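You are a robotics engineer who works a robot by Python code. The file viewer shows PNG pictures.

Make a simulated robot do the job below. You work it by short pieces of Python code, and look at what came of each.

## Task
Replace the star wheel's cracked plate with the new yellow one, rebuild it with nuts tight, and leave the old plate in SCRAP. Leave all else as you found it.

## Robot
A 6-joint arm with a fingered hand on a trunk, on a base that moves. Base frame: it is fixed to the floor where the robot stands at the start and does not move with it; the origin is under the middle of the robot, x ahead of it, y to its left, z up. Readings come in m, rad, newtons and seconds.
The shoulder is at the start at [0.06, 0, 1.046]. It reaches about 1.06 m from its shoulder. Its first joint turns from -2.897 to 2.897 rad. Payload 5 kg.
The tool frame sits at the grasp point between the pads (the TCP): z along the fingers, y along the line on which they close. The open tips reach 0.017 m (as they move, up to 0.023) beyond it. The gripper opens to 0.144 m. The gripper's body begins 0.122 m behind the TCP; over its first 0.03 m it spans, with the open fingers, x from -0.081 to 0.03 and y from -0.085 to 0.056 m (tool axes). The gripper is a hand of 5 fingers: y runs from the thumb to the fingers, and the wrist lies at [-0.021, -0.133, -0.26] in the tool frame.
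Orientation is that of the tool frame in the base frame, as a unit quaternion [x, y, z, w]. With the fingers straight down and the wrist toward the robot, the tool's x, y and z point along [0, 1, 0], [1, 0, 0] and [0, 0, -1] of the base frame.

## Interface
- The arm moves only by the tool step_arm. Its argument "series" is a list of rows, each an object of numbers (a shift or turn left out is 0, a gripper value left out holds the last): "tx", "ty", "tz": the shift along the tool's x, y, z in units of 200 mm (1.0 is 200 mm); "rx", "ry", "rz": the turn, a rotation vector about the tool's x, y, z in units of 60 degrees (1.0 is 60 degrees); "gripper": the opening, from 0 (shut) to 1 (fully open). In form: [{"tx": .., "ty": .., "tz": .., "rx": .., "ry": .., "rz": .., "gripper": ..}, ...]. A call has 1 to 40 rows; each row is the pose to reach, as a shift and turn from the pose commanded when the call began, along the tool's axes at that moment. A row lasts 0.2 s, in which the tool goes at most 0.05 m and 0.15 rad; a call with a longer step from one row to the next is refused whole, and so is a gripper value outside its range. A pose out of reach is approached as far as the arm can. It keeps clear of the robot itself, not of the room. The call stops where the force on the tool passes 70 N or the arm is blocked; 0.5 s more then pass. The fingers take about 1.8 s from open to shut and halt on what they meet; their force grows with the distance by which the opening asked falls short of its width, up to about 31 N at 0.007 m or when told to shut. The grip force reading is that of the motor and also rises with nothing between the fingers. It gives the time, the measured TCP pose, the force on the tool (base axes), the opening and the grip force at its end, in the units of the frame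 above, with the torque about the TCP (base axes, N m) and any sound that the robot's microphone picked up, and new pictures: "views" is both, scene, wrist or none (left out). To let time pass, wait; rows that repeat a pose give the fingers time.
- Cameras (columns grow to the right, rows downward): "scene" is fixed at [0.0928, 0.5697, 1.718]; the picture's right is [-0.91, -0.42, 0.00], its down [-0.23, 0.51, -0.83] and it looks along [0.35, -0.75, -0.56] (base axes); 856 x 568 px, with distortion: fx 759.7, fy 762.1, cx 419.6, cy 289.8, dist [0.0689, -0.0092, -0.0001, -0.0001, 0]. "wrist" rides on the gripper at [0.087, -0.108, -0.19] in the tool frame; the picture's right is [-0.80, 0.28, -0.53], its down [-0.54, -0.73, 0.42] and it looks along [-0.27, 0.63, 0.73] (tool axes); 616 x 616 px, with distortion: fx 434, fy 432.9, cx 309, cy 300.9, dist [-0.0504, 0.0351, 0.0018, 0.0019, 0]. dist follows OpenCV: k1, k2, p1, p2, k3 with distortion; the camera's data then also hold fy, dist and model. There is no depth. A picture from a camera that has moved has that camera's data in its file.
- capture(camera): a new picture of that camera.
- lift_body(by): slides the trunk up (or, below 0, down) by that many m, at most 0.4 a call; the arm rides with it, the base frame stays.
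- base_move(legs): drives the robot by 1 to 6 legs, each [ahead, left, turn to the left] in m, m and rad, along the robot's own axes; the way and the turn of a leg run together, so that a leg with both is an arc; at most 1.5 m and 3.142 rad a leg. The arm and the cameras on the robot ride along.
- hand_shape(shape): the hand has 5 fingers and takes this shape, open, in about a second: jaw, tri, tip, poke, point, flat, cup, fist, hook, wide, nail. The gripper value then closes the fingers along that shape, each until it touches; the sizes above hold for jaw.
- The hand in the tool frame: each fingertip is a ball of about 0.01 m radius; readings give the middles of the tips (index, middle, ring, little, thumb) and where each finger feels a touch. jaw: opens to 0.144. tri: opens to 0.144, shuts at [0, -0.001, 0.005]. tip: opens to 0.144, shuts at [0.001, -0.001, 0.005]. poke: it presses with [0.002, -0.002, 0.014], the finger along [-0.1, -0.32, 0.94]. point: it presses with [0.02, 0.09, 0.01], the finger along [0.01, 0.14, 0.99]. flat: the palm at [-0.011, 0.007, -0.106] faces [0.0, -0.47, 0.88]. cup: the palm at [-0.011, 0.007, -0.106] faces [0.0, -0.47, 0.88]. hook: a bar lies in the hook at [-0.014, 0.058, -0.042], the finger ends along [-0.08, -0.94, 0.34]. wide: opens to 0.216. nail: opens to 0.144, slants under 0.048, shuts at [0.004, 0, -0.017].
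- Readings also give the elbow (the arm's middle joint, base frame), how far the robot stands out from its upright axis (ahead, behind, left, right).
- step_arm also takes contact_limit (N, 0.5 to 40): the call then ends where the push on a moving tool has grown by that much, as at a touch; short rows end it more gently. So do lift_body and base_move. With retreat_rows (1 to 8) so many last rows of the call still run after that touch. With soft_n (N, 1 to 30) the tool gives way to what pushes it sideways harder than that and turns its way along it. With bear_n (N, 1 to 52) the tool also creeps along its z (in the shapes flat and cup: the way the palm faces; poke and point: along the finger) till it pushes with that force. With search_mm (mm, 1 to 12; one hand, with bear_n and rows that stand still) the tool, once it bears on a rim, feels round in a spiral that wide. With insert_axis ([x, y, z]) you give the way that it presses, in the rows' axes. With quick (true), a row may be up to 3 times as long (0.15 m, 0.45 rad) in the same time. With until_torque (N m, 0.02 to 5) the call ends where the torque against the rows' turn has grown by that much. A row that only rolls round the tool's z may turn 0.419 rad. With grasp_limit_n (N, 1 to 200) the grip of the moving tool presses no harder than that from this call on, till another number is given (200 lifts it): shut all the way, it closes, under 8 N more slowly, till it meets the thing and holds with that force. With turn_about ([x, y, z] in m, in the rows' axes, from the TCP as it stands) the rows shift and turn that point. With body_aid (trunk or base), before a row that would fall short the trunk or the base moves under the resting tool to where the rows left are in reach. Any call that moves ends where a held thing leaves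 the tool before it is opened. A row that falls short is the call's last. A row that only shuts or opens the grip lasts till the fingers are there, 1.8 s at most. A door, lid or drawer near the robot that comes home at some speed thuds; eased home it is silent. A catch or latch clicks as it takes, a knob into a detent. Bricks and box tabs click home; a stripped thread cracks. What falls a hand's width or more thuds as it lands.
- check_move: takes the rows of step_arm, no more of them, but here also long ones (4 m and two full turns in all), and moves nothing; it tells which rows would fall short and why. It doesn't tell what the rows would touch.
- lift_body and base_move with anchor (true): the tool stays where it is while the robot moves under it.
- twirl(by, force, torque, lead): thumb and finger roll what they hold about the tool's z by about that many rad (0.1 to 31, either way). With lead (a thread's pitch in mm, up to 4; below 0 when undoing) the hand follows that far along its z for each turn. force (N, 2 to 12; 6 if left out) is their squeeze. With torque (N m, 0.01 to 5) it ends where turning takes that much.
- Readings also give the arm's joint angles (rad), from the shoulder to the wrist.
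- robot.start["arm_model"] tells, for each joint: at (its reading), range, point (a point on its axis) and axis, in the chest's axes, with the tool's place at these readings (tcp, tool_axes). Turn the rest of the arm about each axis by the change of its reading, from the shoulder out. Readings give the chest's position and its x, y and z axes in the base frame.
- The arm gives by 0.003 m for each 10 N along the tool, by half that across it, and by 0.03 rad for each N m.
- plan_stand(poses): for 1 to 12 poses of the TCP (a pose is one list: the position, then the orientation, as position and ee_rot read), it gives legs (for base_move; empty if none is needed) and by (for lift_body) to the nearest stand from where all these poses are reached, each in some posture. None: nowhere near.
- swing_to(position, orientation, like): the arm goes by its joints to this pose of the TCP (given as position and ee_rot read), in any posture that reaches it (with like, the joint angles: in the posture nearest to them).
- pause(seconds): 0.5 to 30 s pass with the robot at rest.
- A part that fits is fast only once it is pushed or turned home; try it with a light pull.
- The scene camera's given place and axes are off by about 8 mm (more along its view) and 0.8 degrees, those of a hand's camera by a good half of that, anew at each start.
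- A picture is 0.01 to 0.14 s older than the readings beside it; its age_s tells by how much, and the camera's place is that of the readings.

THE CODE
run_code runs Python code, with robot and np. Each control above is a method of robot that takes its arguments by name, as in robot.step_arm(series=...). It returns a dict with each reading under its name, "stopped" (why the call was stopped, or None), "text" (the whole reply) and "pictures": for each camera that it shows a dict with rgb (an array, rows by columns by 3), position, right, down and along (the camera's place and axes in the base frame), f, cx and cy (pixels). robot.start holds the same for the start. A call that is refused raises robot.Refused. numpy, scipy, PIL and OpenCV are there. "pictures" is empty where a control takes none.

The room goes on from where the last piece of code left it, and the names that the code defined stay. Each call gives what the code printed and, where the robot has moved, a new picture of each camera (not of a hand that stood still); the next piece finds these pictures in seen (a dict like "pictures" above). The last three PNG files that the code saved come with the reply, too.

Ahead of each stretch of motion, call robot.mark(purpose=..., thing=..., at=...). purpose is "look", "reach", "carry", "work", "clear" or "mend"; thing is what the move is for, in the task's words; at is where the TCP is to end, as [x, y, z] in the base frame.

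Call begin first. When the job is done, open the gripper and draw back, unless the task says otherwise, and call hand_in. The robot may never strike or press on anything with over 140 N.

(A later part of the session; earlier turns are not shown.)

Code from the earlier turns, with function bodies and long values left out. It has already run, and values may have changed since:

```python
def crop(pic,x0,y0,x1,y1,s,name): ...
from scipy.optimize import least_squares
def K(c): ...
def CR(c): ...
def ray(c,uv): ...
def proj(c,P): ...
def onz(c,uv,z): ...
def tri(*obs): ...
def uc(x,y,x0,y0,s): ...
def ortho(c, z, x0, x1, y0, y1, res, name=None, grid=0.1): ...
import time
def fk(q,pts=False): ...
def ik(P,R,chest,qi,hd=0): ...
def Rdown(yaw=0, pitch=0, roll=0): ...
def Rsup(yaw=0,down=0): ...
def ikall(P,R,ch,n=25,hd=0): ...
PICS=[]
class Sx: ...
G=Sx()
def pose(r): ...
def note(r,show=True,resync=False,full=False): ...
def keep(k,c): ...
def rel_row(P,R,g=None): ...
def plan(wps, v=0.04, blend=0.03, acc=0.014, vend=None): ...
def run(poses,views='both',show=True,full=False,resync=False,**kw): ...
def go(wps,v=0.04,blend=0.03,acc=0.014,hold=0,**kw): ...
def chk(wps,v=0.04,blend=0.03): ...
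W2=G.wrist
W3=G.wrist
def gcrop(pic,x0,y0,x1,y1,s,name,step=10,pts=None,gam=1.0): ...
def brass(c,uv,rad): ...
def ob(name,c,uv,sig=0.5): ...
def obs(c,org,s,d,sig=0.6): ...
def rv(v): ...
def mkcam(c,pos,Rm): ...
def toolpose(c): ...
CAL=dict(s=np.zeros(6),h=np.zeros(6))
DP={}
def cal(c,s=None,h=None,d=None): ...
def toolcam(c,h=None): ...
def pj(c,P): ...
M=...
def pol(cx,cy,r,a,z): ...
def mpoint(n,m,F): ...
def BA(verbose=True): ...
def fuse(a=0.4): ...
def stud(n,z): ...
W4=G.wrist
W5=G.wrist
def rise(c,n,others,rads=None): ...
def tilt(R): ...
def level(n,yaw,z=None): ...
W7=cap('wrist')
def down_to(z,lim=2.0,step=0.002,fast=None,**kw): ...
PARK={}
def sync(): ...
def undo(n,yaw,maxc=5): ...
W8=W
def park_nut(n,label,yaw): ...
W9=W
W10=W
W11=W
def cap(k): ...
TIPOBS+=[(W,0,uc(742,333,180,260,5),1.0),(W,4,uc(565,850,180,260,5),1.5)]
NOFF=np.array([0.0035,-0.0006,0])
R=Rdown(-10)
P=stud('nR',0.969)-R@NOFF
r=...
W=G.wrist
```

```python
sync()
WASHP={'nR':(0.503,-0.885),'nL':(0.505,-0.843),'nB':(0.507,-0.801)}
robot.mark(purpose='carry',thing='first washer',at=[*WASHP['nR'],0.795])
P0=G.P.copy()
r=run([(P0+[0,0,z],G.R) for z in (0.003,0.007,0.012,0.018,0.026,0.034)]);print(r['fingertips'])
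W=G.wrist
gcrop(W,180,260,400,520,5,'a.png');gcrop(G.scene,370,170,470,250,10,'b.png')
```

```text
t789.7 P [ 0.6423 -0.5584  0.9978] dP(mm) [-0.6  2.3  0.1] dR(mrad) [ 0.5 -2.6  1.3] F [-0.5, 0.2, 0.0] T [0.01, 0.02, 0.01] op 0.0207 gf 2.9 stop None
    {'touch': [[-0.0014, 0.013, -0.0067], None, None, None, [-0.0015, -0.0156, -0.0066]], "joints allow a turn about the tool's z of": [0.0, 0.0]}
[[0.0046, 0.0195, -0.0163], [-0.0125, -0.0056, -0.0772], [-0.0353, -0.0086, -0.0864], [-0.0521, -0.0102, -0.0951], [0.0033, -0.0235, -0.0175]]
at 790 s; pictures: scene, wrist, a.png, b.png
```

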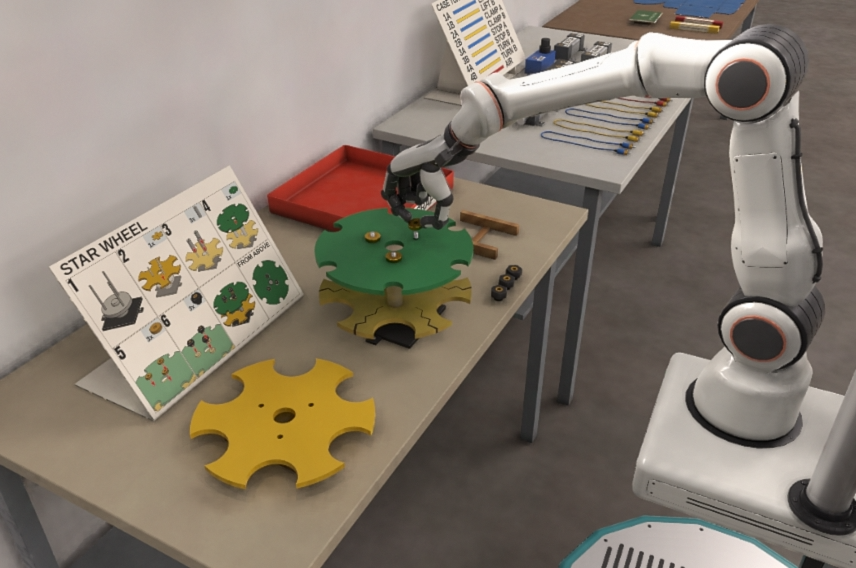

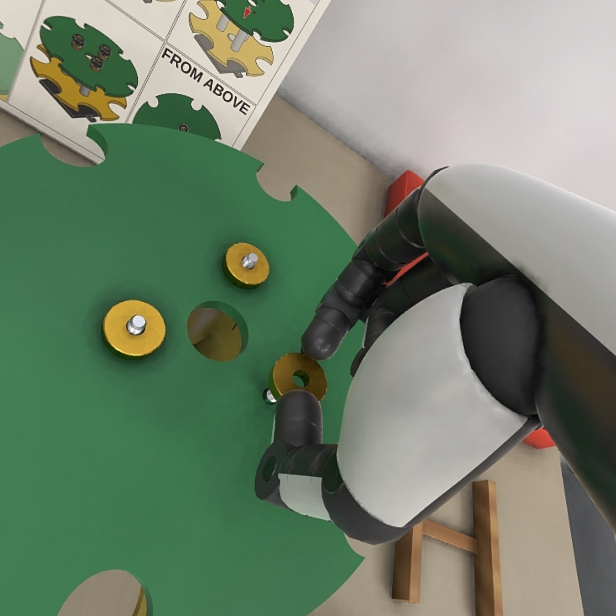

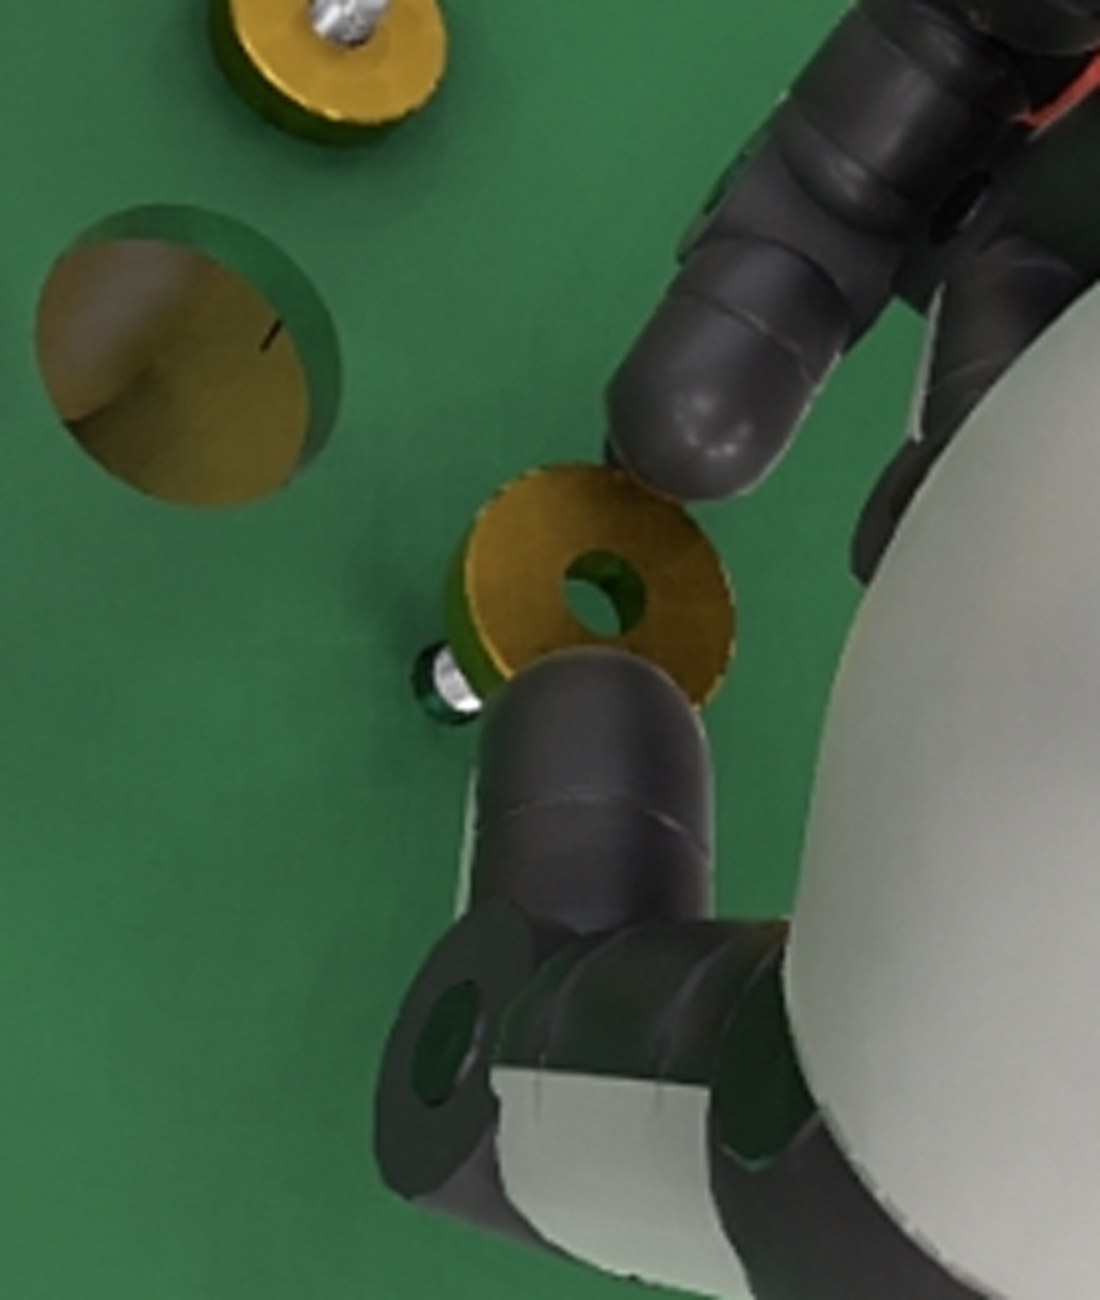

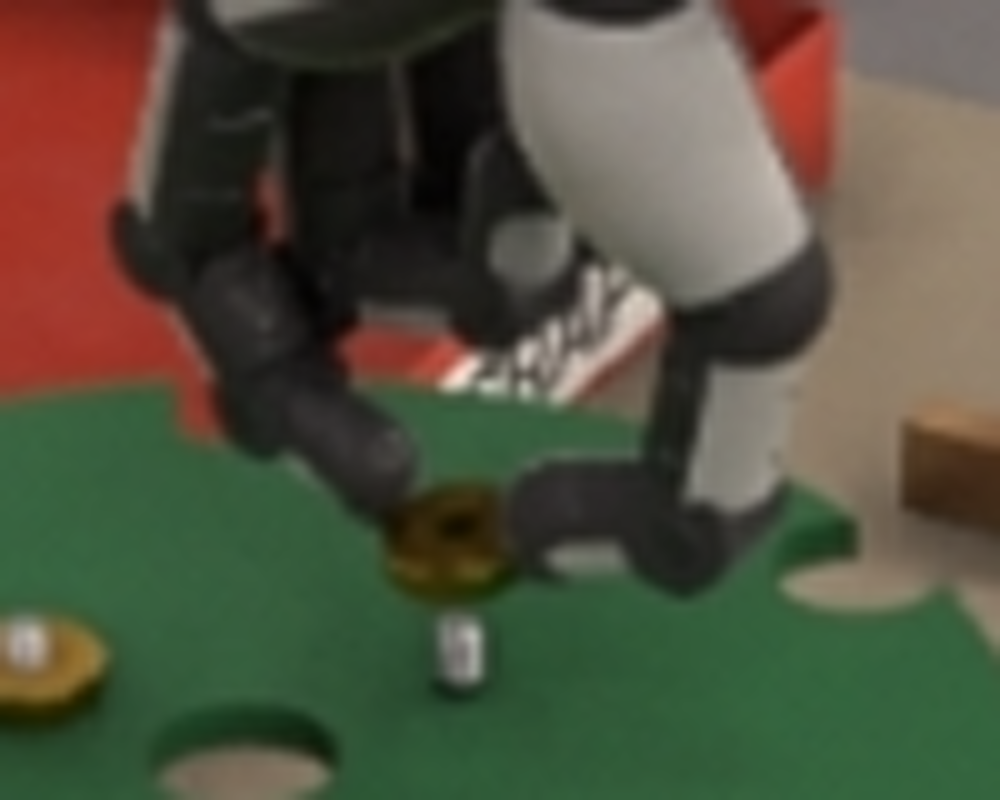

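```python
def circ(c0,n,rad,N=180):
    n=n/np.linalg.norm(n);a=np.cross(n,[0,1,0]);a/=np.linalg.norm(a);b=np.cross(n,a);t=np.linspace(0,2*np.pi,N,endpoint=False)
    return c0+rad*(np.outer(np.cos(t),a)+np.outer(np.sin(t),b))
def fitcirc(cam,pts,rad,c0,n0=(0,0)):
    pts=np.array(pts)
    def f(x):
        uv=pj(cam,circ(x[:3],np.array([x[3],x[4],1.]),rad,1500));return np.min(np.linalg.norm(uv[None]-pts[:,None],axis=2),1)
    s=least_squares(f,np.r_[c0,n0],x_scale=[.001,.001,.001,.05,.05],diff_step=None,method='trf',jac='3-point');return s.x,np.sqrt(np.mean(s.fun**2))
pp=[uc(*q,180,260,5) for q in [(462,585),(475,520),(510,480),(560,464),(600,464),(680,507),(720,555),(736,620),(725,680),(705,705),(500,672),(475,635)]]
print(fitcirc(toolcam(W),pp,0.015,[0.004,-0.001,-0.008],(-.2,0)))
Wp=PICS[W['id']-2];print(Wp['cam'],Wp['P'],Wp['tp'] if 'tp' in Wp else toolpose(Wp))
pp=[uc(*q,180,260,5) for q in [(502,575),(512,505),(545,465),(590,449),(625,450),(722,515),(750,570),(756,620),(740,685),(710,720),(535,660),(512,620)]]
print(fitcirc(toolcam(Wp),pp,0.015,[0.004,-0.001,-0.012],(0,0)))
ortho(cal(Wp),0.976,0.61,0.75,-0.59,-0.44,0.00015,'a.png',grid=0.01);
```

```text
(array([ 0.004 , -0.0013, -0.0094, -0.1906, -0.0678]), np.float64(0.1634594565289756))
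wrist [ 0.6429 -0.5604  0.9637] (array([ 0.6429, -0.5607,  0.9637]), array([[ 0.1774,  0.9841,  0.0048],
       [ 0.9841, -0.1774,  0.0031],
       [ 0.0039,  0.0042, -1.    ]]))
(array([ 0.0025, -0.0004, -0.0125, -0.0322, -0.0444]), np.float64(0.18317991852710608))
at 790 s; pictures: a.png
```

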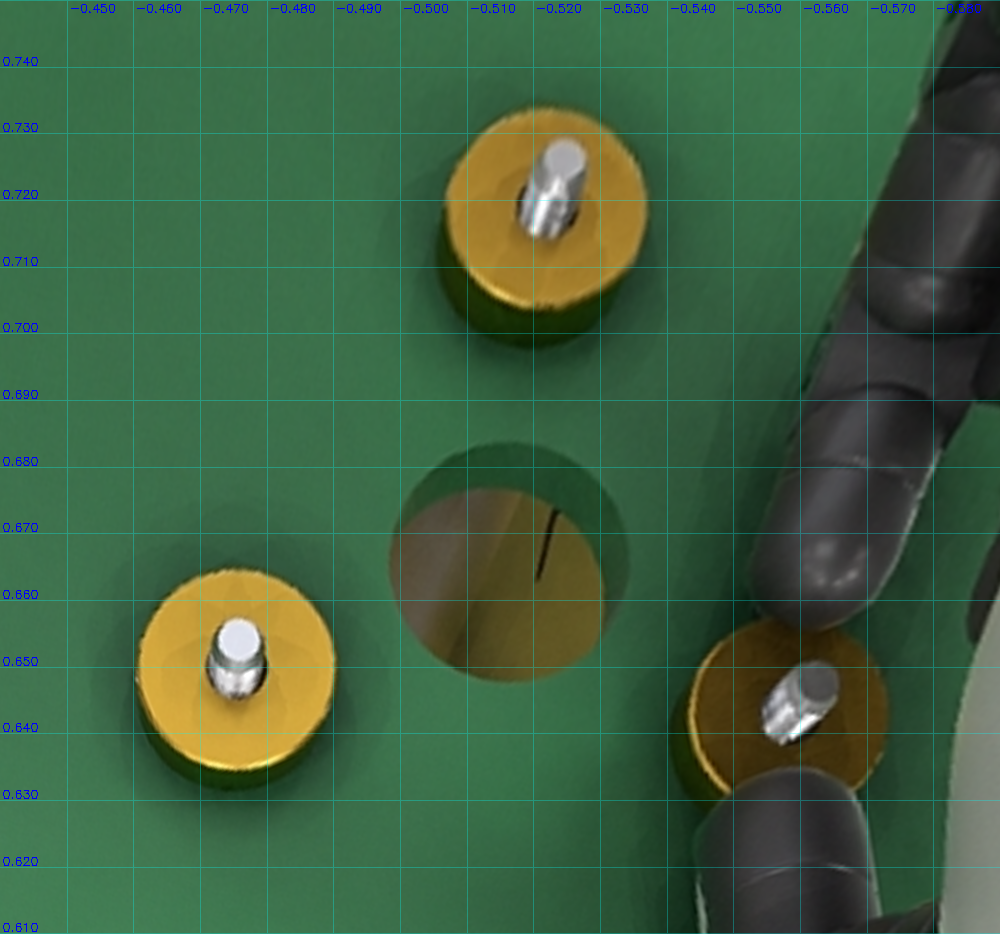

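```python
WASHP={'nR':(0.500,-0.898),'nL':(0.502,-0.860),'nB':(0.504,-0.822)}
def park_washer(n,yaw=-10):
    R=Rdown(yaw);P=np.r_[WASHP[n],0.812]-R@NOFF
    r=go([((0.58,-0.72,1.005),R),(P+[0,0,0.075],),(P,)],v=0.03,acc=0.008,blend=0.05);sync();return r
r=park_washer('nR');print(r['joint angles'])
W=G.wrist
gcrop(W,180,260,400,520,5,'a.png');gcrop(G.scene,470,190,580,300,9,'b.png')
```

```text
t792.0 P [ 0.5752 -0.7268  0.9958] dP(mm) [0. 0. 0.] dR(mrad) [0. 0. 0.] F [0.4, -0.1, -0.1] T [0.01, -0.01, 0.02] op 0.0063 gf 0.1 stop stopped in row 10: the held thing left the tool; the commanded pose is now the measured one
    {"joints allow a turn about the tool's z of": [0.175, -1.745], 'heard': 'thud', 'stopped in row 10': 'the held thing left the tool; the commanded pose is now the measured one'}
[0.567, 0.201, 0.0, 1.785, 0.257, 0.688, -0.866]
at 792 s; pictures: scene, wrist, a.png, b.png
```

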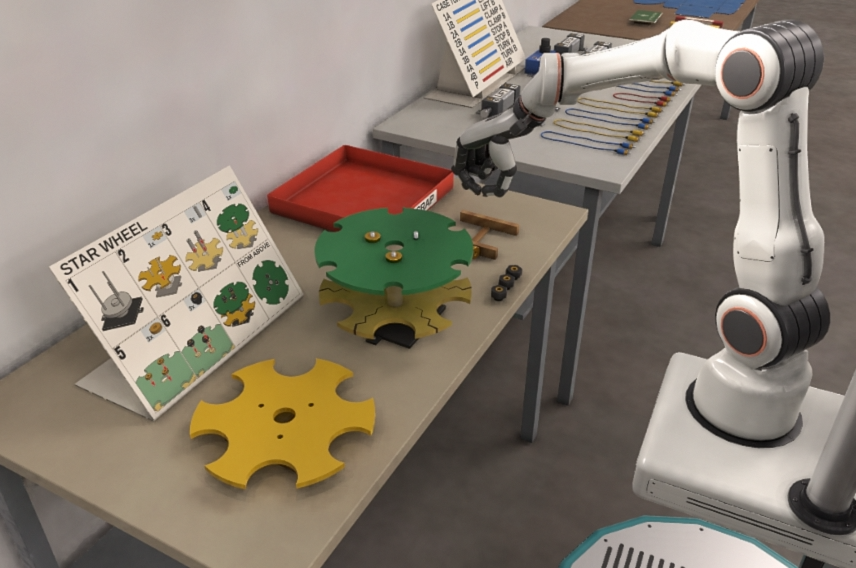

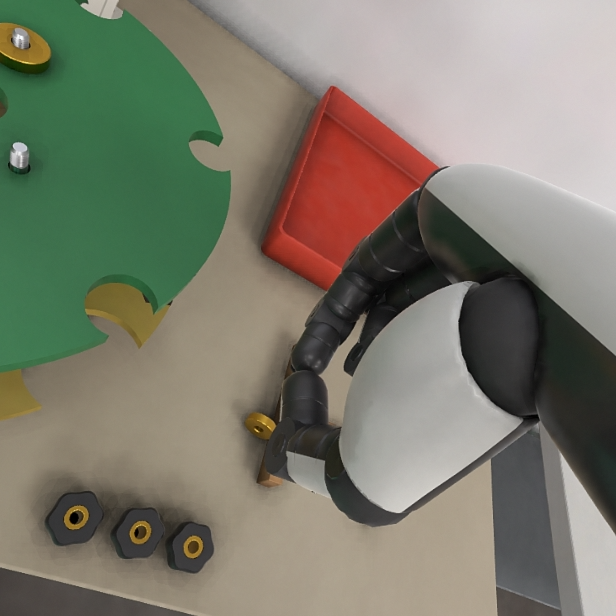

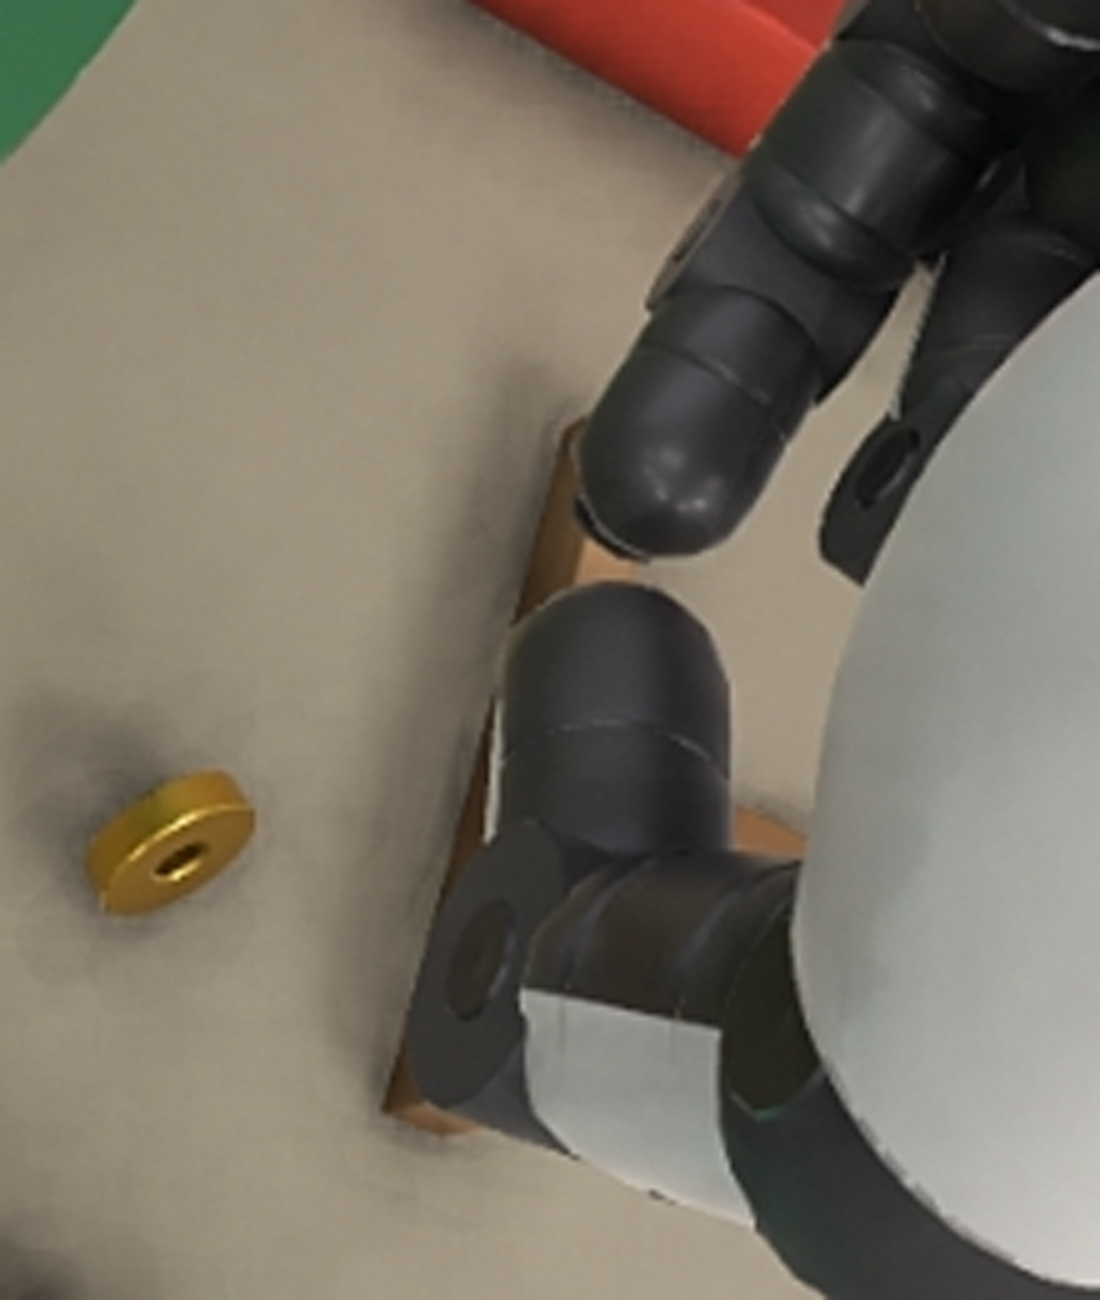

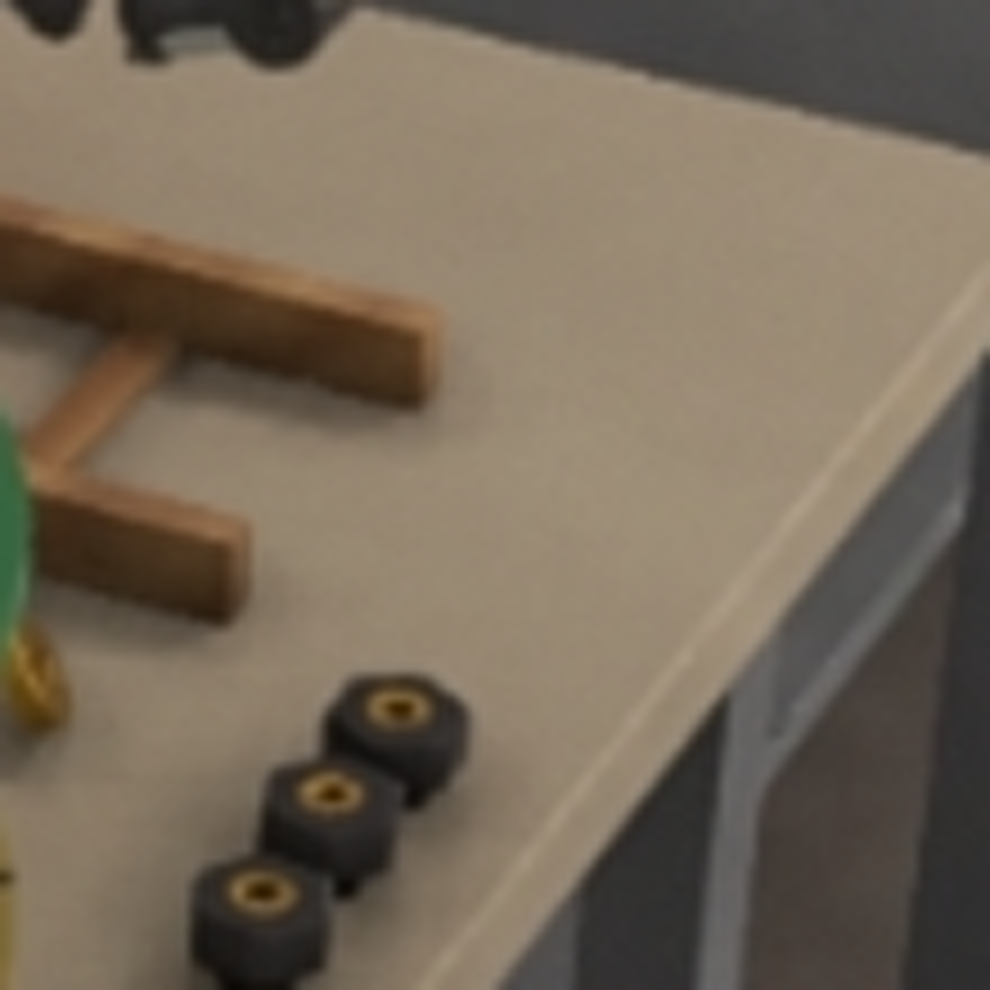

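```python
robot.mark(purpose='mend',thing='first washer',at=list(G.P))
r=note(robot.pause(seconds=1.5));print(r['text'])
W=cap('wrist');S=cap('scene')
gcrop(W,0,200,400,616,3,'a.png');gcrop(G.scene,430,190,580,340,7,'b.png')
```

```text
t794.0 P [ 0.5755 -0.7266  0.9958] dP(mm) [-0.   1.1  0.6] dR(mrad) [ 2.4 -0.6 -0.3] F [-0.4, 0.4, 0.8] T [0.0, -0.03, 0.02] op 0.0 gf 4.6 stop None
    {'mean force': [0.09, 0.04, -0.05]}
clock: 794.0
position: [0.5755, -0.7266, 0.9958]
ee_rot: [0.766, 0.643, 0.001, -0.001]
ft_force: [-0.4, 0.4, 0.8]
mean force: [0.09, 0.04, -0.05]
wrist_torque: [0.0, -0.03, 0.02]
opening: 0.0
grip_force: 4.6
shape: nail
fingertips: [[0.0064, 0.0064, -0.0159], [-0.0124, -0.004, -0.081], [-0.035, -0.008, -0.0908], [-0.0517, -0.009, -0.098], [0.003, -0.0102, -0.0181]]
joint angles: [0.567, 0.201, 0.0, 1.785, 0.258, 0.688, -0.866]
elbow: [0.11, -0.513, 1.384]
trunk travel left (down, up): [-0.455, 0.135]
robot x, y, heading: [-0.0391, -0.4558, -0.006]
stands out: [0.689, 0.319, 0.319, 0.363]
chest position: [-0.0395, -0.456, 1.0458]
chest axes: [[1.0, -0.0047, -0.0009], [0.0047, 1.0, 0.0003], [0.0009, -0.0004, 1.0]]
at 794 s; pictures: scene, wrist, a.png, b.png
```

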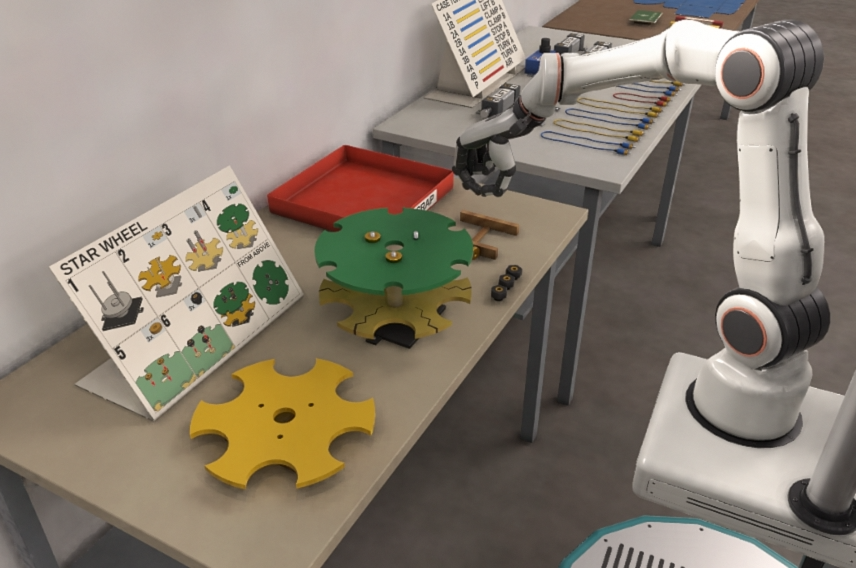

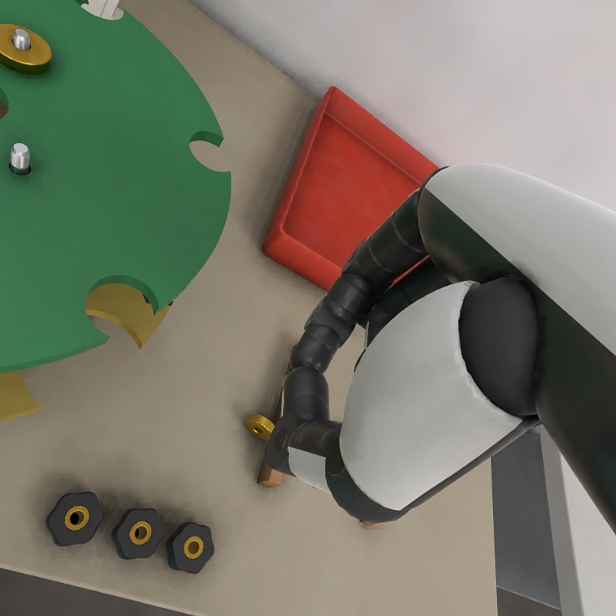

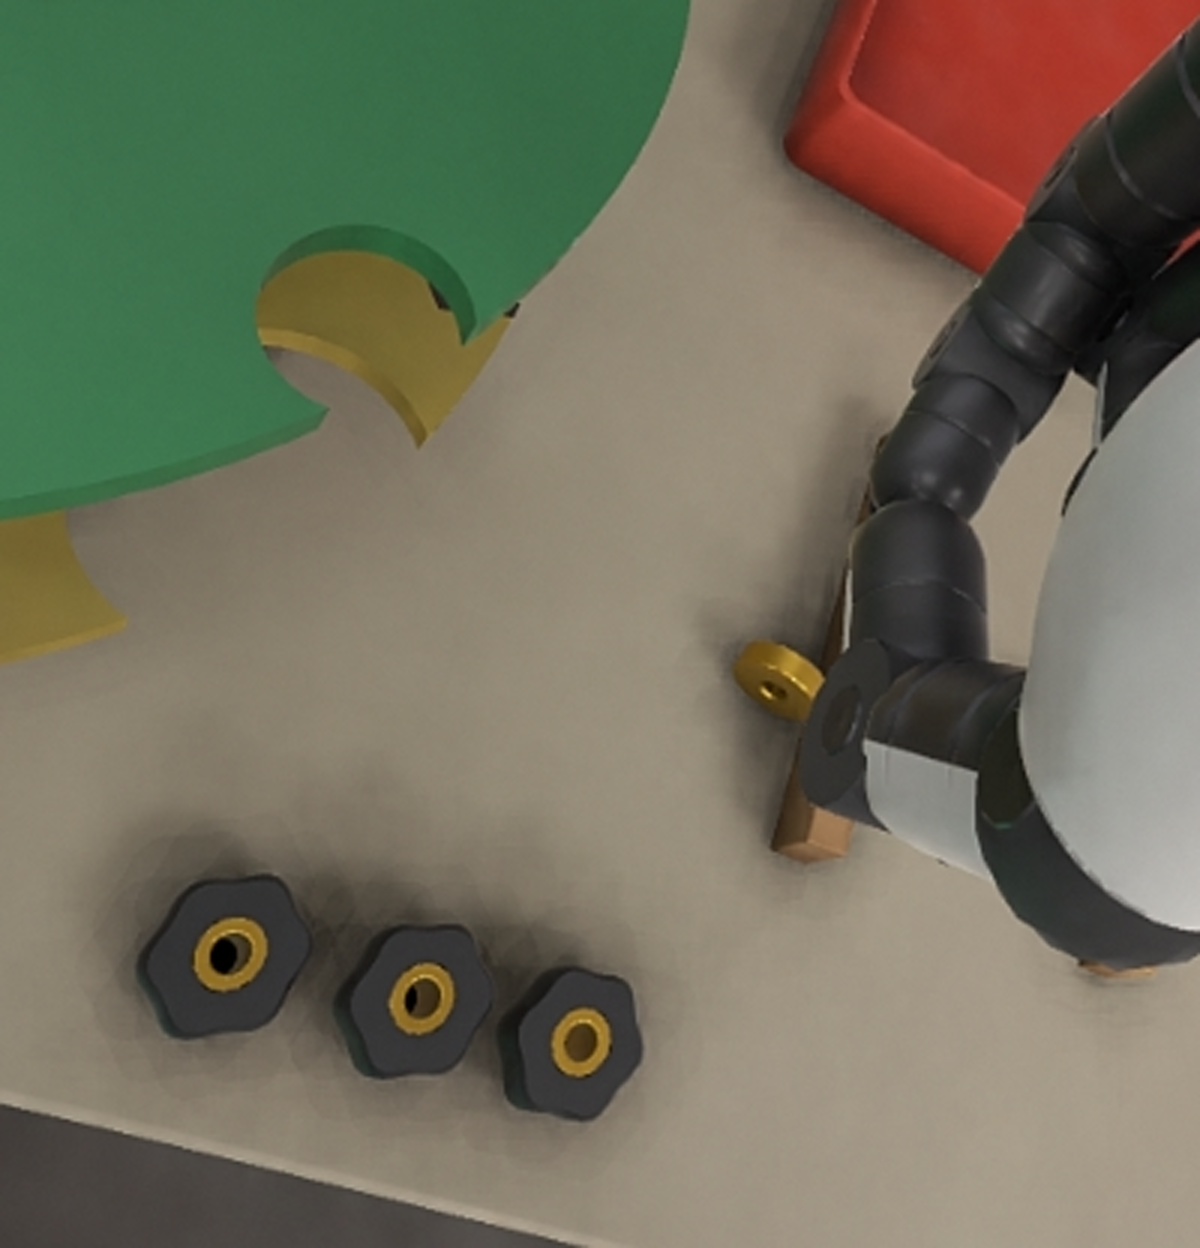

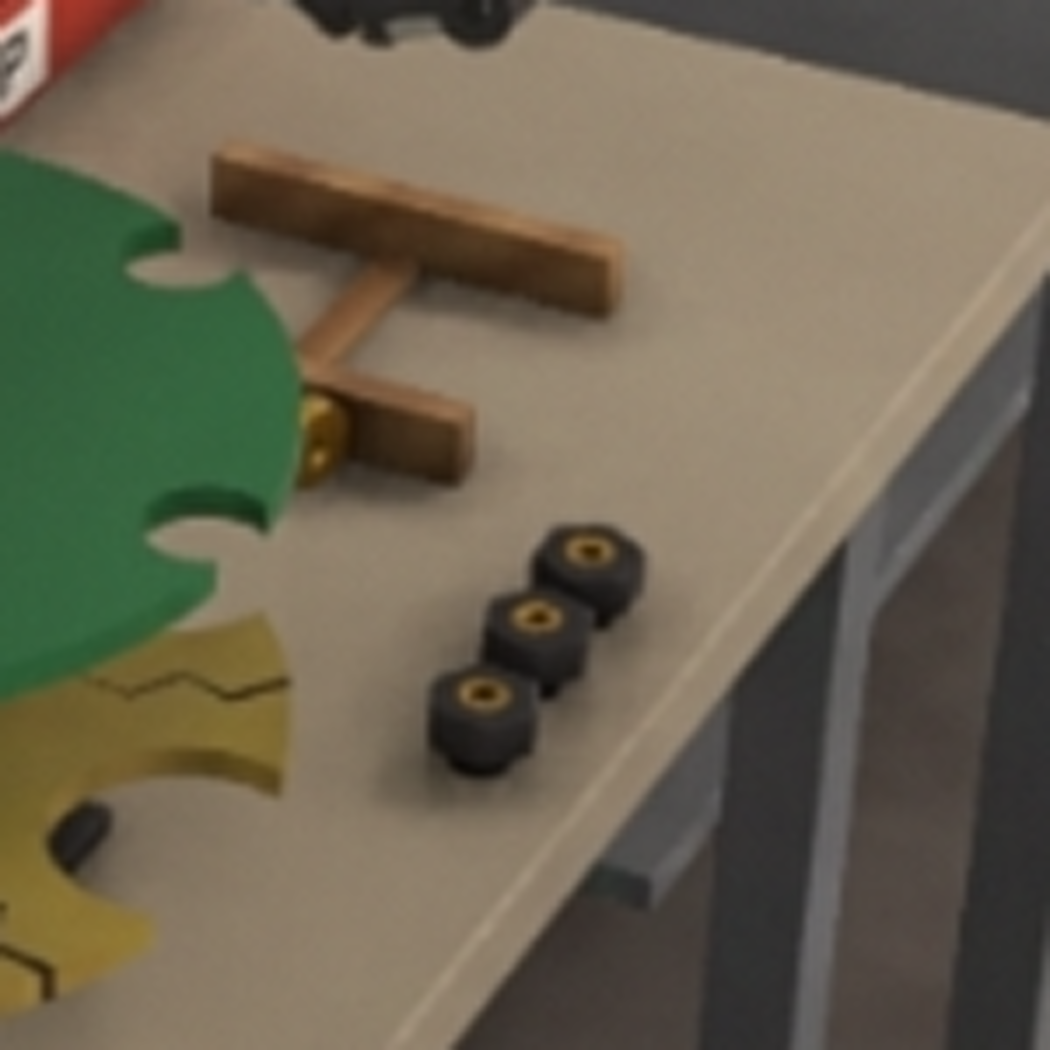

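```python
W12=cap('wrist');S12=cap('scene')
print(np.abs(W12['rgb'][410:445,240:280].astype(int)-W['rgb'][410:445,240:280]).mean())
gcrop(W12,215,385,305,495,10,'a.png')
for c in PICS[-16:]: print(c['id'],c['cam'],c['P'])
```

```text
0.8621428571428571
34 scene [ 0.6444 -0.5564  1.0053]
35 wrist [ 0.6444 -0.5564  1.0053]
36 wrist [ 0.6444 -0.5564  1.0053]
37 scene [ 0.6444 -0.5564  1.0053]
38 scene [ 0.6415 -0.5568  0.9775]
39 wrist [ 0.6415 -0.5568  0.9775]
40 scene [ 0.6429 -0.5604  0.9637]
41 wrist [ 0.6429 -0.5604  0.9637]
42 scene [ 0.6423 -0.5584  0.9978]
43 wrist [ 0.6423 -0.5584  0.9978]
44 scene [ 0.5752 -0.7268  0.9958]
45 wrist [ 0.5752 -0.7268  0.9958]
46 wrist [ 0.5755 -0.7266  0.9958]
47 scene [ 0.5755 -0.7266  0.9958]
48 wrist [ 0.5755 -0.7266  0.9958]
49 scene [ 0.5755 -0.7266  0.9958]
at 794 s; pictures: a.png
```

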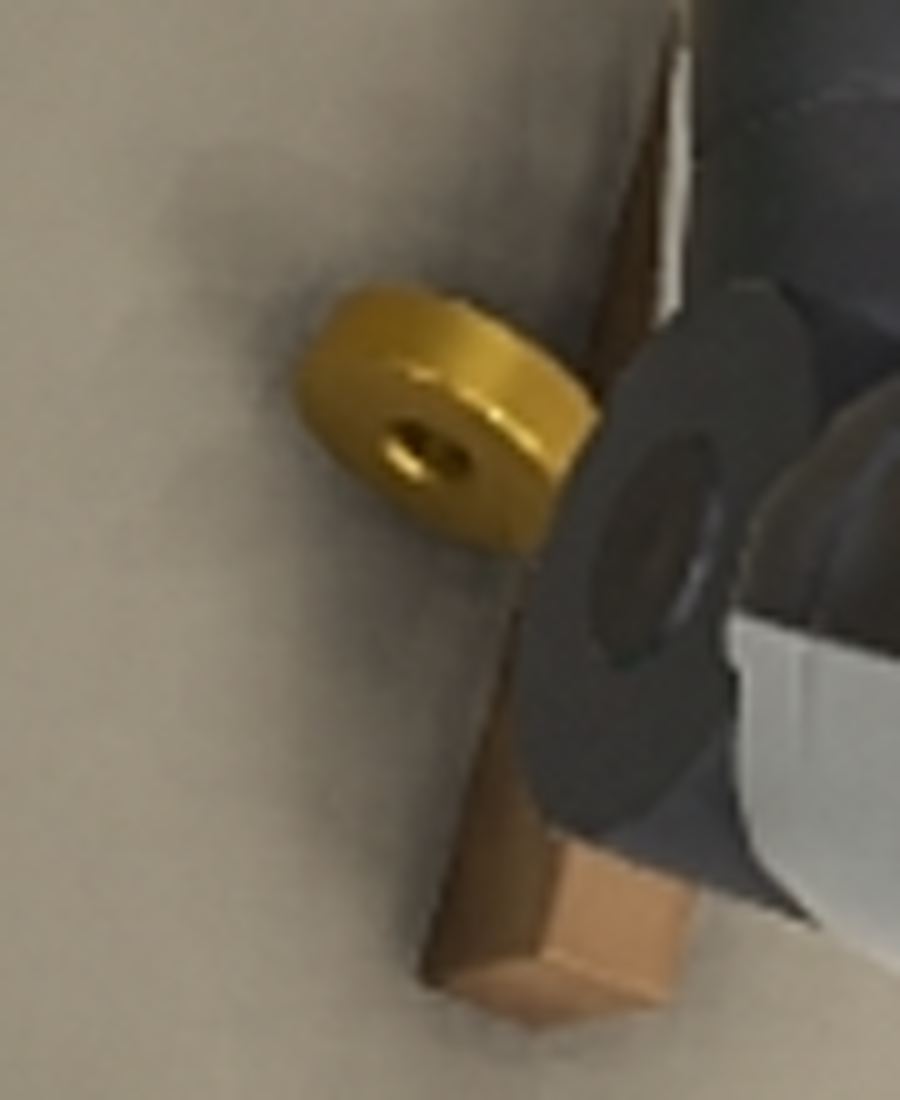

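```python
from scipy.ndimage import map_coordinates,gaussian_filter
def fimg(c):
    if 'fim' not in c: c['fim']=gaussian_filter(c['rgb'].astype(np.float32),(0.6,0.6,0))
    return c['fim']
def samp(im,uv): return np.stack([map_coordinates(im[...,k],[uv[...,1],uv[...,0]],order=1,mode='nearest') for k in range(3)],-1)
def isgreen(p): return (p[...,1]>p[...,0]*1.35)&(p[...,1]>p[...,2]*1.15)&(p[...,1]>45)
def isyellow(p): return (p[...,2]<0.52*p[...,0])&(p[...,1]>0.65*p[...,0])&(p[...,1]<1.05*p[...,0])&(p[...,0]>55)
def outline(Rr,rc,rp,rh,rb=None,rs=None,n=1.0):
    # points and outward (away from the material) normals in the plate's plane
    al=np.arccos((Rr**2+rc**2-rp**2)/(2*Rr*rc));be=np.arccos((rp**2+rc**2-Rr**2)/(2*rp*rc));P=[];N=[]
    e=lambda a:np.stack([np.cos(a),np.sin(a)],1)
    for k in range(6):
        a0=k*np.pi/3;a=a0+np.linspace(al+.02,np.pi/3-al-.02,int(20*n));P.append(Rr*e(a));N.append(e(a))
        a=a0+np.pi+np.linspace(-be+.15,be-.15,int(20*n));P.append(rc*e(np.array([a0]))+rp*e(a));N.append(-e(a))
    a=np.linspace(0,2*np.pi,int(40*n),endpoint=False);P.append(rh*e(a));N.append(-e(a))
    if rs:
        for k in range(3):
            a=np.linspace(0,2*np.pi,int(12*n),endpoint=False);P.append(rb*e(np.array([k*2*np.pi/3]))+rs*e(a));N.append(-e(a))
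    P=np.concatenate(P);N=np.concatenate(N);z=np.zeros((len(P),1));return np.c_[P,z],np.c_[N,z]
def plate_edges(geo,t,c0,Rp):
    P,N=outline(*geo);Pw=c0+P@Rp.T;Nw=N@Rp.T;return np.r_[Pw,Pw-t*Rp[:,2]],np.r_[Nw,Nw],Rp[:,2]
def assoc(c,cam,P,N,up,colf,w=3.,ming=5):
    n=len(P)//2;T=np.cross(up,N);u=pj(cam,P);d=pj(cam,P+1e-4*T)-u;d/=np.linalg.norm(d,axis=1)[:,None]+1e-12
    nn=np.c_[d[:,1],-d[:,0]];o=pj(cam,P+1e-4*N)-u;nn*=np.sign((nn*o).sum(1))[:,None]
    wall=((u[n:]-u[:n])*nn[:n]).sum(1)
    ok=np.r_[(wall<0.3)|(wall>2*w+.5),wall>0.3 if False else wall>2*w+.5]
    mid=(wall>=0.3)&(wall<=2*w+.5)&(wall>3.2);ok|=np.r_[mid,mid]
    H,Wd=c['rgb'].shape[:2];ok&=(u[:,0]>6)&(u[:,0]<Wd-6)&(u[:,1]>6)&(u[:,1]<H-6)&((P-cam['position'])@cam['along']>0.05)
    s=np.arange(-w-1,w+1.01,.25);im=fimg(c)
    pr=sum(samp(im,u[:,None]+s[None,:,None]*nn[:,None]+k*d[:,None]) for k in(-1,0,1))/3
    g=np.linalg.norm(pr[:,4:]-pr[:,:-4],axis=2);sc=s[2:-2]
    lim=np.where(np.r_[wall,wall]>0.3,np.minimum(np.r_[wall,wall]/2,w),w)
    g=np.where(np.abs(sc)[None]<=lim[:,None]+.3,g,0);j=np.clip(g.argmax(1),1,len(sc)-2);i=np.arange(len(P))
    a,b,cc=g[i,j-1],g[i,j],g[i,j+1];ok&=(b>ming)&(a>0)&(cc>0)&(b>=a)&(b>=cc)
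    off=sc[j]+.25*np.clip(.5*(a-cc)/(a-2*b+cc-1e-9),-1,1);q=u+off[:,None]*nn
    ok&=colf(samp(im,q-2*nn))
    return np.where(ok)[0],q[ok],nn[ok],np.clip(b[ok]/20,.4,1)
def edgefit(fun,x0,prior,ws=(4,2.5,1.5,1.5),sig=0.5,extra=None,verbose=True):
    # fun(x)-> list of (pic,cam,P,N,up,colour test)
    x=np.array(x0,float);x0=x.copy();prior=np.array(prior,float)
    for w in ws:
        A=[assoc(*it,w=w) for it in fun(x)]
        def f(x):
            r=[((pj(it[1],it[2][a[0]])-a[1])*a[2]).sum(1)*a[3]/sig for it,a in zip(fun(x),A) if len(a[0])]
            r=np.concatenate(r);r=np.sign(r)*np.sqrt(np.log1p(r*r))
            return np.r_[r,(x-x0)/prior,[] if extra is None else extra(x)]
        so=least_squares(f,x,x_scale=prior,diff_step=None,max_nfev=25);x=so.x
    sd=np.sqrt(np.diag(np.linalg.inv(so.jac.T@so.jac)))
    if verbose: print('n',[len(a[0]) for a in A],'rms',np.round(np.sqrt(np.mean(so.fun**2))*sig,3))
    return x,sd
def Rz(a): return rv([0,0,a])
gp=[W2,W3,W4,W5,W7,W8,W9,W10,W11,PICS[39],PICS[41],PICS[43],W12]
for c in gp: cal(c)
def fun(x):
    out=[]
    for i,c in enumerate(gp):
        out.append((c,cal(c,h=CAL['h']+x[9:15],d=x[15+6*i:21+6*i]),*plate_edges(x[4:8],x[8],x[:3],Rz(x[3])),isgreen))
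    return out
x0=np.r_[M['cx'],M['cy'],M['zg'],M['th'],0.1495,0.141,0.0175,0.018,0.01,np.zeros(6+6*len(gp))]
t0=time.time()
x,sd=edgefit(fun,x0,np.r_[[.01]*3,.02,[.003]*5,[.0012]*3,[.002]*3,([.0004]*3+[.001]*3)*len(gp)],ws=(5,3,2,1.5));print(time.time()-t0)
print(x[:9],sd[:9]);print(x[9:15],sd[9:15])
for i,c in enumerate(gp): print(c['id'],np.round(x[15+6*i:21+6*i]*1e3,1),c['tp'][0]+x[15+6*i:18+6*i])
it=fun(x)[8];gcrop(it[0],0,120,400,616,2.5 if 0 else 2,'a.png',pts=pj(it[1],it[2]))
```

```text
n [310, 242, 126, 124, 182, 139, 130, 131, 153, 148, 152, 149, 116] rms 0.167
41.1973237991333
[ 0.6693 -0.5174  0.9696 -0.0688  0.1499  0.139   0.0179  0.0187  0.0099] [0.0002 0.0002 0.0012 0.001  0.0002 0.0001 0.     0.     0.0001]
[ 0.0002 -0.001   0.0001 -0.0002 -0.0014  0.0003] [0.0002 0.0002 0.0012 0.0004 0.0004 0.001 ]
6 [ 0.1 -0.4  0.  -0.5 -0.  -0.2] [ 0.3601 -0.6991  1.1111]
8 [-0.3 -0.2  0.3  0.2 -0.2 -0.1] [ 0.5516 -0.5842  1.0924]
10 [ 0.3  0.2  0.3  0.5 -0.1 -0.4] [ 0.6425 -0.5582  1.028 ]
12 [ 0.4 -0.2 -0.2 -0.1  0.7  0.5] [ 0.6425 -0.5571  0.9994]
15 [-0.   0.3 -0.4  0.3  0.2  1. ] [ 0.6427 -0.5566  1.0098]
22 [ 0.1 -0.2 -0.  -0.4 -0.2  1.6] [ 0.6481 -0.4737  1.0126]
28 [-0.3 -0.6 -0.1 -0.3  0.8  0.7] [ 0.7167 -0.521   1.0269]
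29 [ 0.1 -0.2  0.3 -0.2 -0.2 -0.3] [ 0.717  -0.5192  1.0114]
35 [-0.1  0.3 -0.2  0.3  0.3  0.1] [ 0.644  -0.556   1.0054]
39 [ 0.   0.2 -0.2  0.6 -0.5 -2.4] [ 0.6423 -0.5565  0.9771]
41 [ 0.1  0.9  0.4 -0.3 -1.1  0.8] [ 0.643  -0.5599  0.9641]
43 [-0.2 -0.6 -0.1 -0.3 -0.1 -1. ] [ 0.6425 -0.5593  0.9974]
48 [-0.3  0.4 -0.2  0.5 -0.2 -0.7] [ 0.5755 -0.727   0.995 ]
at 794 s; pictures: a.png
```

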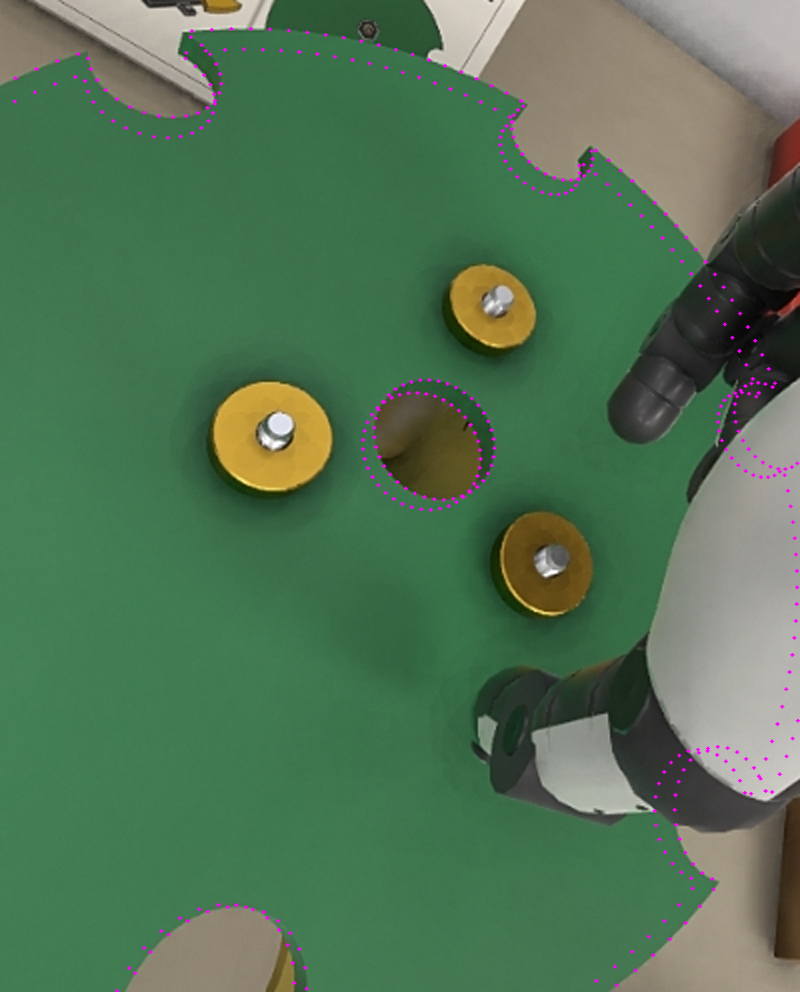

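```python
CAL['h']=CAL['h']+x[9:15];M.update(cx=x[0],cy=x[1],th=x[3],rb=0.048,zg=0.9698)
for i,c in enumerate(gp): DP[c['id']]=x[15+6*i:21+6*i]
GEOG=(0.150,0.139,0.018,0.01875,0.048,0.005)
cc=cal(W12)
pp=np.array([uc(*q,215,385,10) for q in [(300,385),(330,362),(370,360),(425,375),(495,413),(540,455),(555,490),(520,555),(470,545),(400,505),(340,450),(310,410)]])
def f(x):
    n=np.array([np.cos(x[2]),np.sin(x[2]),x[3]]);uv=pj(cc,circ(np.array([x[0],x[1],0.815]),n,0.015,1500));return np.min(np.linalg.norm(uv[None]-pp[:,None],axis=2),1)
s=least_squares(f,[0.61,-0.79,-0.2,0],x_scale=[.001,.001,.05,.05]);print(s.x,np.degrees(s.x[2]),s.fun)
for nm,uv in dict(nB=(230,955),nL=(421,998),nR=(581,1041)).items():
    q,e=brass(W12,uc(*uv,0,200,3),16);qs,_=brass(S12,uc(*dict(nB=(484,692),nL=(537,617),nR=(590,551))[nm],430,190,7),5)
    print(nm,tri((cc,q),(cal(S12),qs)),onz(cc,q,0.826),PARK[nm])
for q in [(420,985),(538,1028),(540,952),(668,1000)]: print(onz(cc,uc(*q,215,385,10),0.80),onz(cc,uc(*q,215,385,10),0.824))
ortho(cc,0.80,0.45,0.78,-0.92,-0.6,0.0003,'a.png',grid=0.05);
```

```text
[ 0.6054 -0.7891 -0.3473  0.0449] -19.896467258140422 [0.1929 0.5757 0.1121 0.2905 0.5528 0.2517 0.8991 0.3446 0.1969 0.0672 0.2326 0.1123]
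nB (array([ 0.5051, -0.666 ,  0.8246]), [0.0006, 0.0006]) [ 0.5044 -0.6661  0.826 ] [ 0.5059 -0.6659  0.8214]
nL (array([ 0.5047, -0.7107,  0.8251]), [0.0006, 0.0006]) [ 0.504  -0.7107  0.826 ] [ 0.506  -0.7105  0.8238]
nR (array([ 0.5029, -0.752 ,  0.8253]), [0.0006, 0.0006]) [ 0.5023 -0.752   0.826 ] [ 0.5049 -0.7533  0.8217]
[ 0.5638 -0.8046  0.8   ] [ 0.5587 -0.7936  0.824 ]
[ 0.5631 -0.8172  0.8   ] [ 0.558  -0.8054  0.824 ]
[ 0.5696 -0.8159  0.8   ] [ 0.5641 -0.8042  0.824 ]
[ 0.5687 -0.83    0.8   ] [ 0.5633 -0.8174  0.824 ]
at 794 s; pictures: a.png
```

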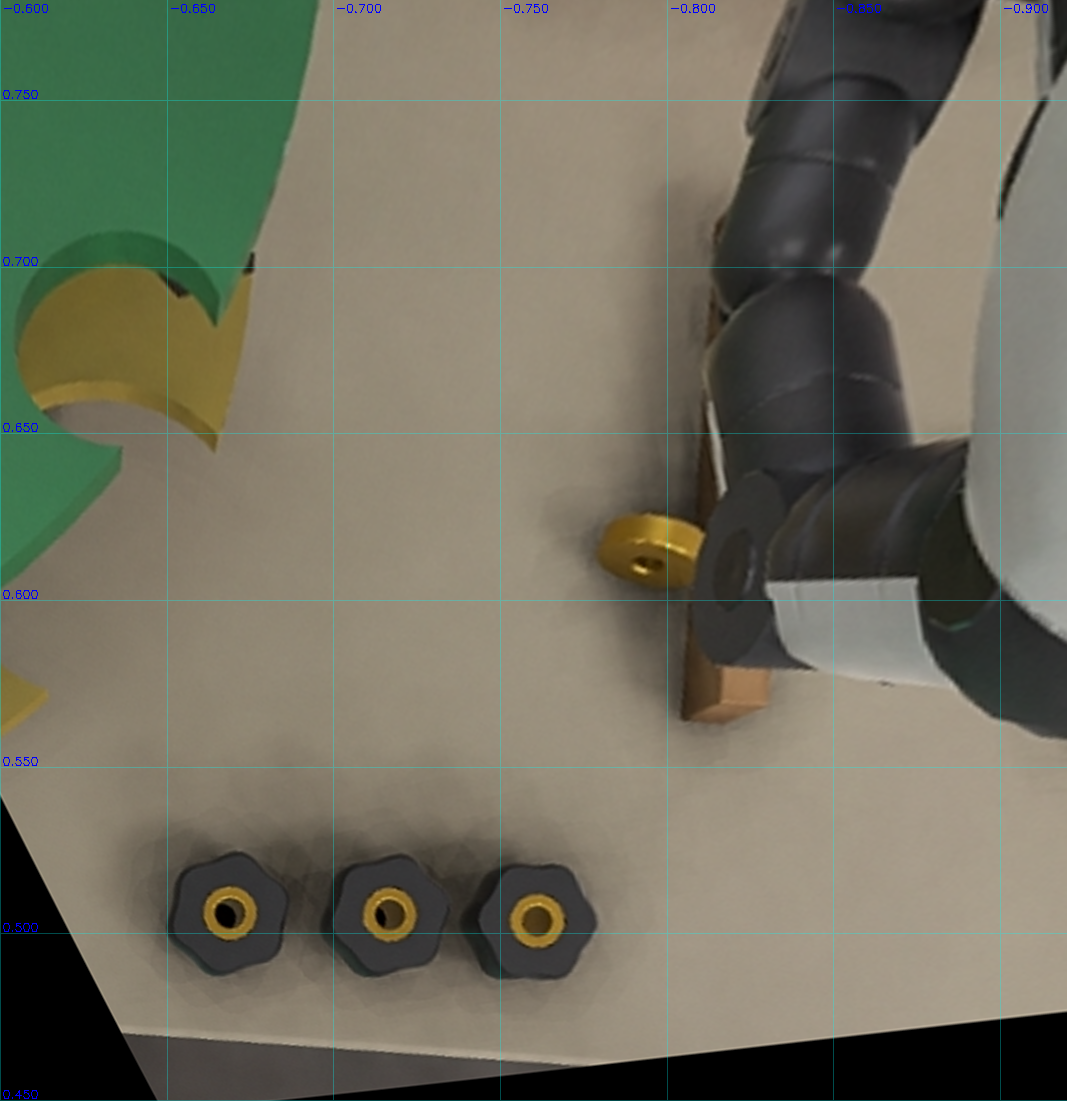

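```python
ZT=0.7995
Wc=np.array([0.6082,-0.790,0.8145]);ax=np.array([np.cos(-.347),np.sin(-.347),0]);lat=np.array([-ax[1],ax[0],0])
I0=Wc+0.021*ax+0.003*lat;I0[2]=0.8245
R=Rdown(0);sync()
robot.mark(purpose='mend',thing='fallen washer',at=list(I0-R@np.array([0,0.05,0.004])))
r=go([(I0-R@np.array([0,0.05,0.004])+[0,0,0.09],R,0.56),(I0-R@np.array([0,0.05,0.004])+[0,0,0.025],R,0.56)],v=0.03,acc=0.01,hold=1);sync();print(r['fingertips'])
W13=G.wrist;gcrop(W13,200,250,400,450,5,'a.png',pts=pj(cal(W13),circ(Wc-0.003*ax,ax,0.015,24)))
```

```text
t796.9 P [ 0.5802 -0.792   0.8525] dP(mm) [ 1.2  2.3 -1. ] dR(mrad) [ 0.  -5.7 -2.8] F [0.2, 0.4, 1.2] T [0.02, -0.02, -0.01] op 0.0803 gf 0.1 stop None
    {"joints allow a turn about the tool's z of": [0.349, -1.396]}
[[0.0001, 0.049, 0.0054], [-0.0128, -0.0045, -0.0666], [-0.0349, -0.0103, -0.0785], [-0.0504, -0.012, -0.0877], [0.0005, -0.0518, 0.0059]]
at 797 s; pictures: scene, wrist, a.png
```

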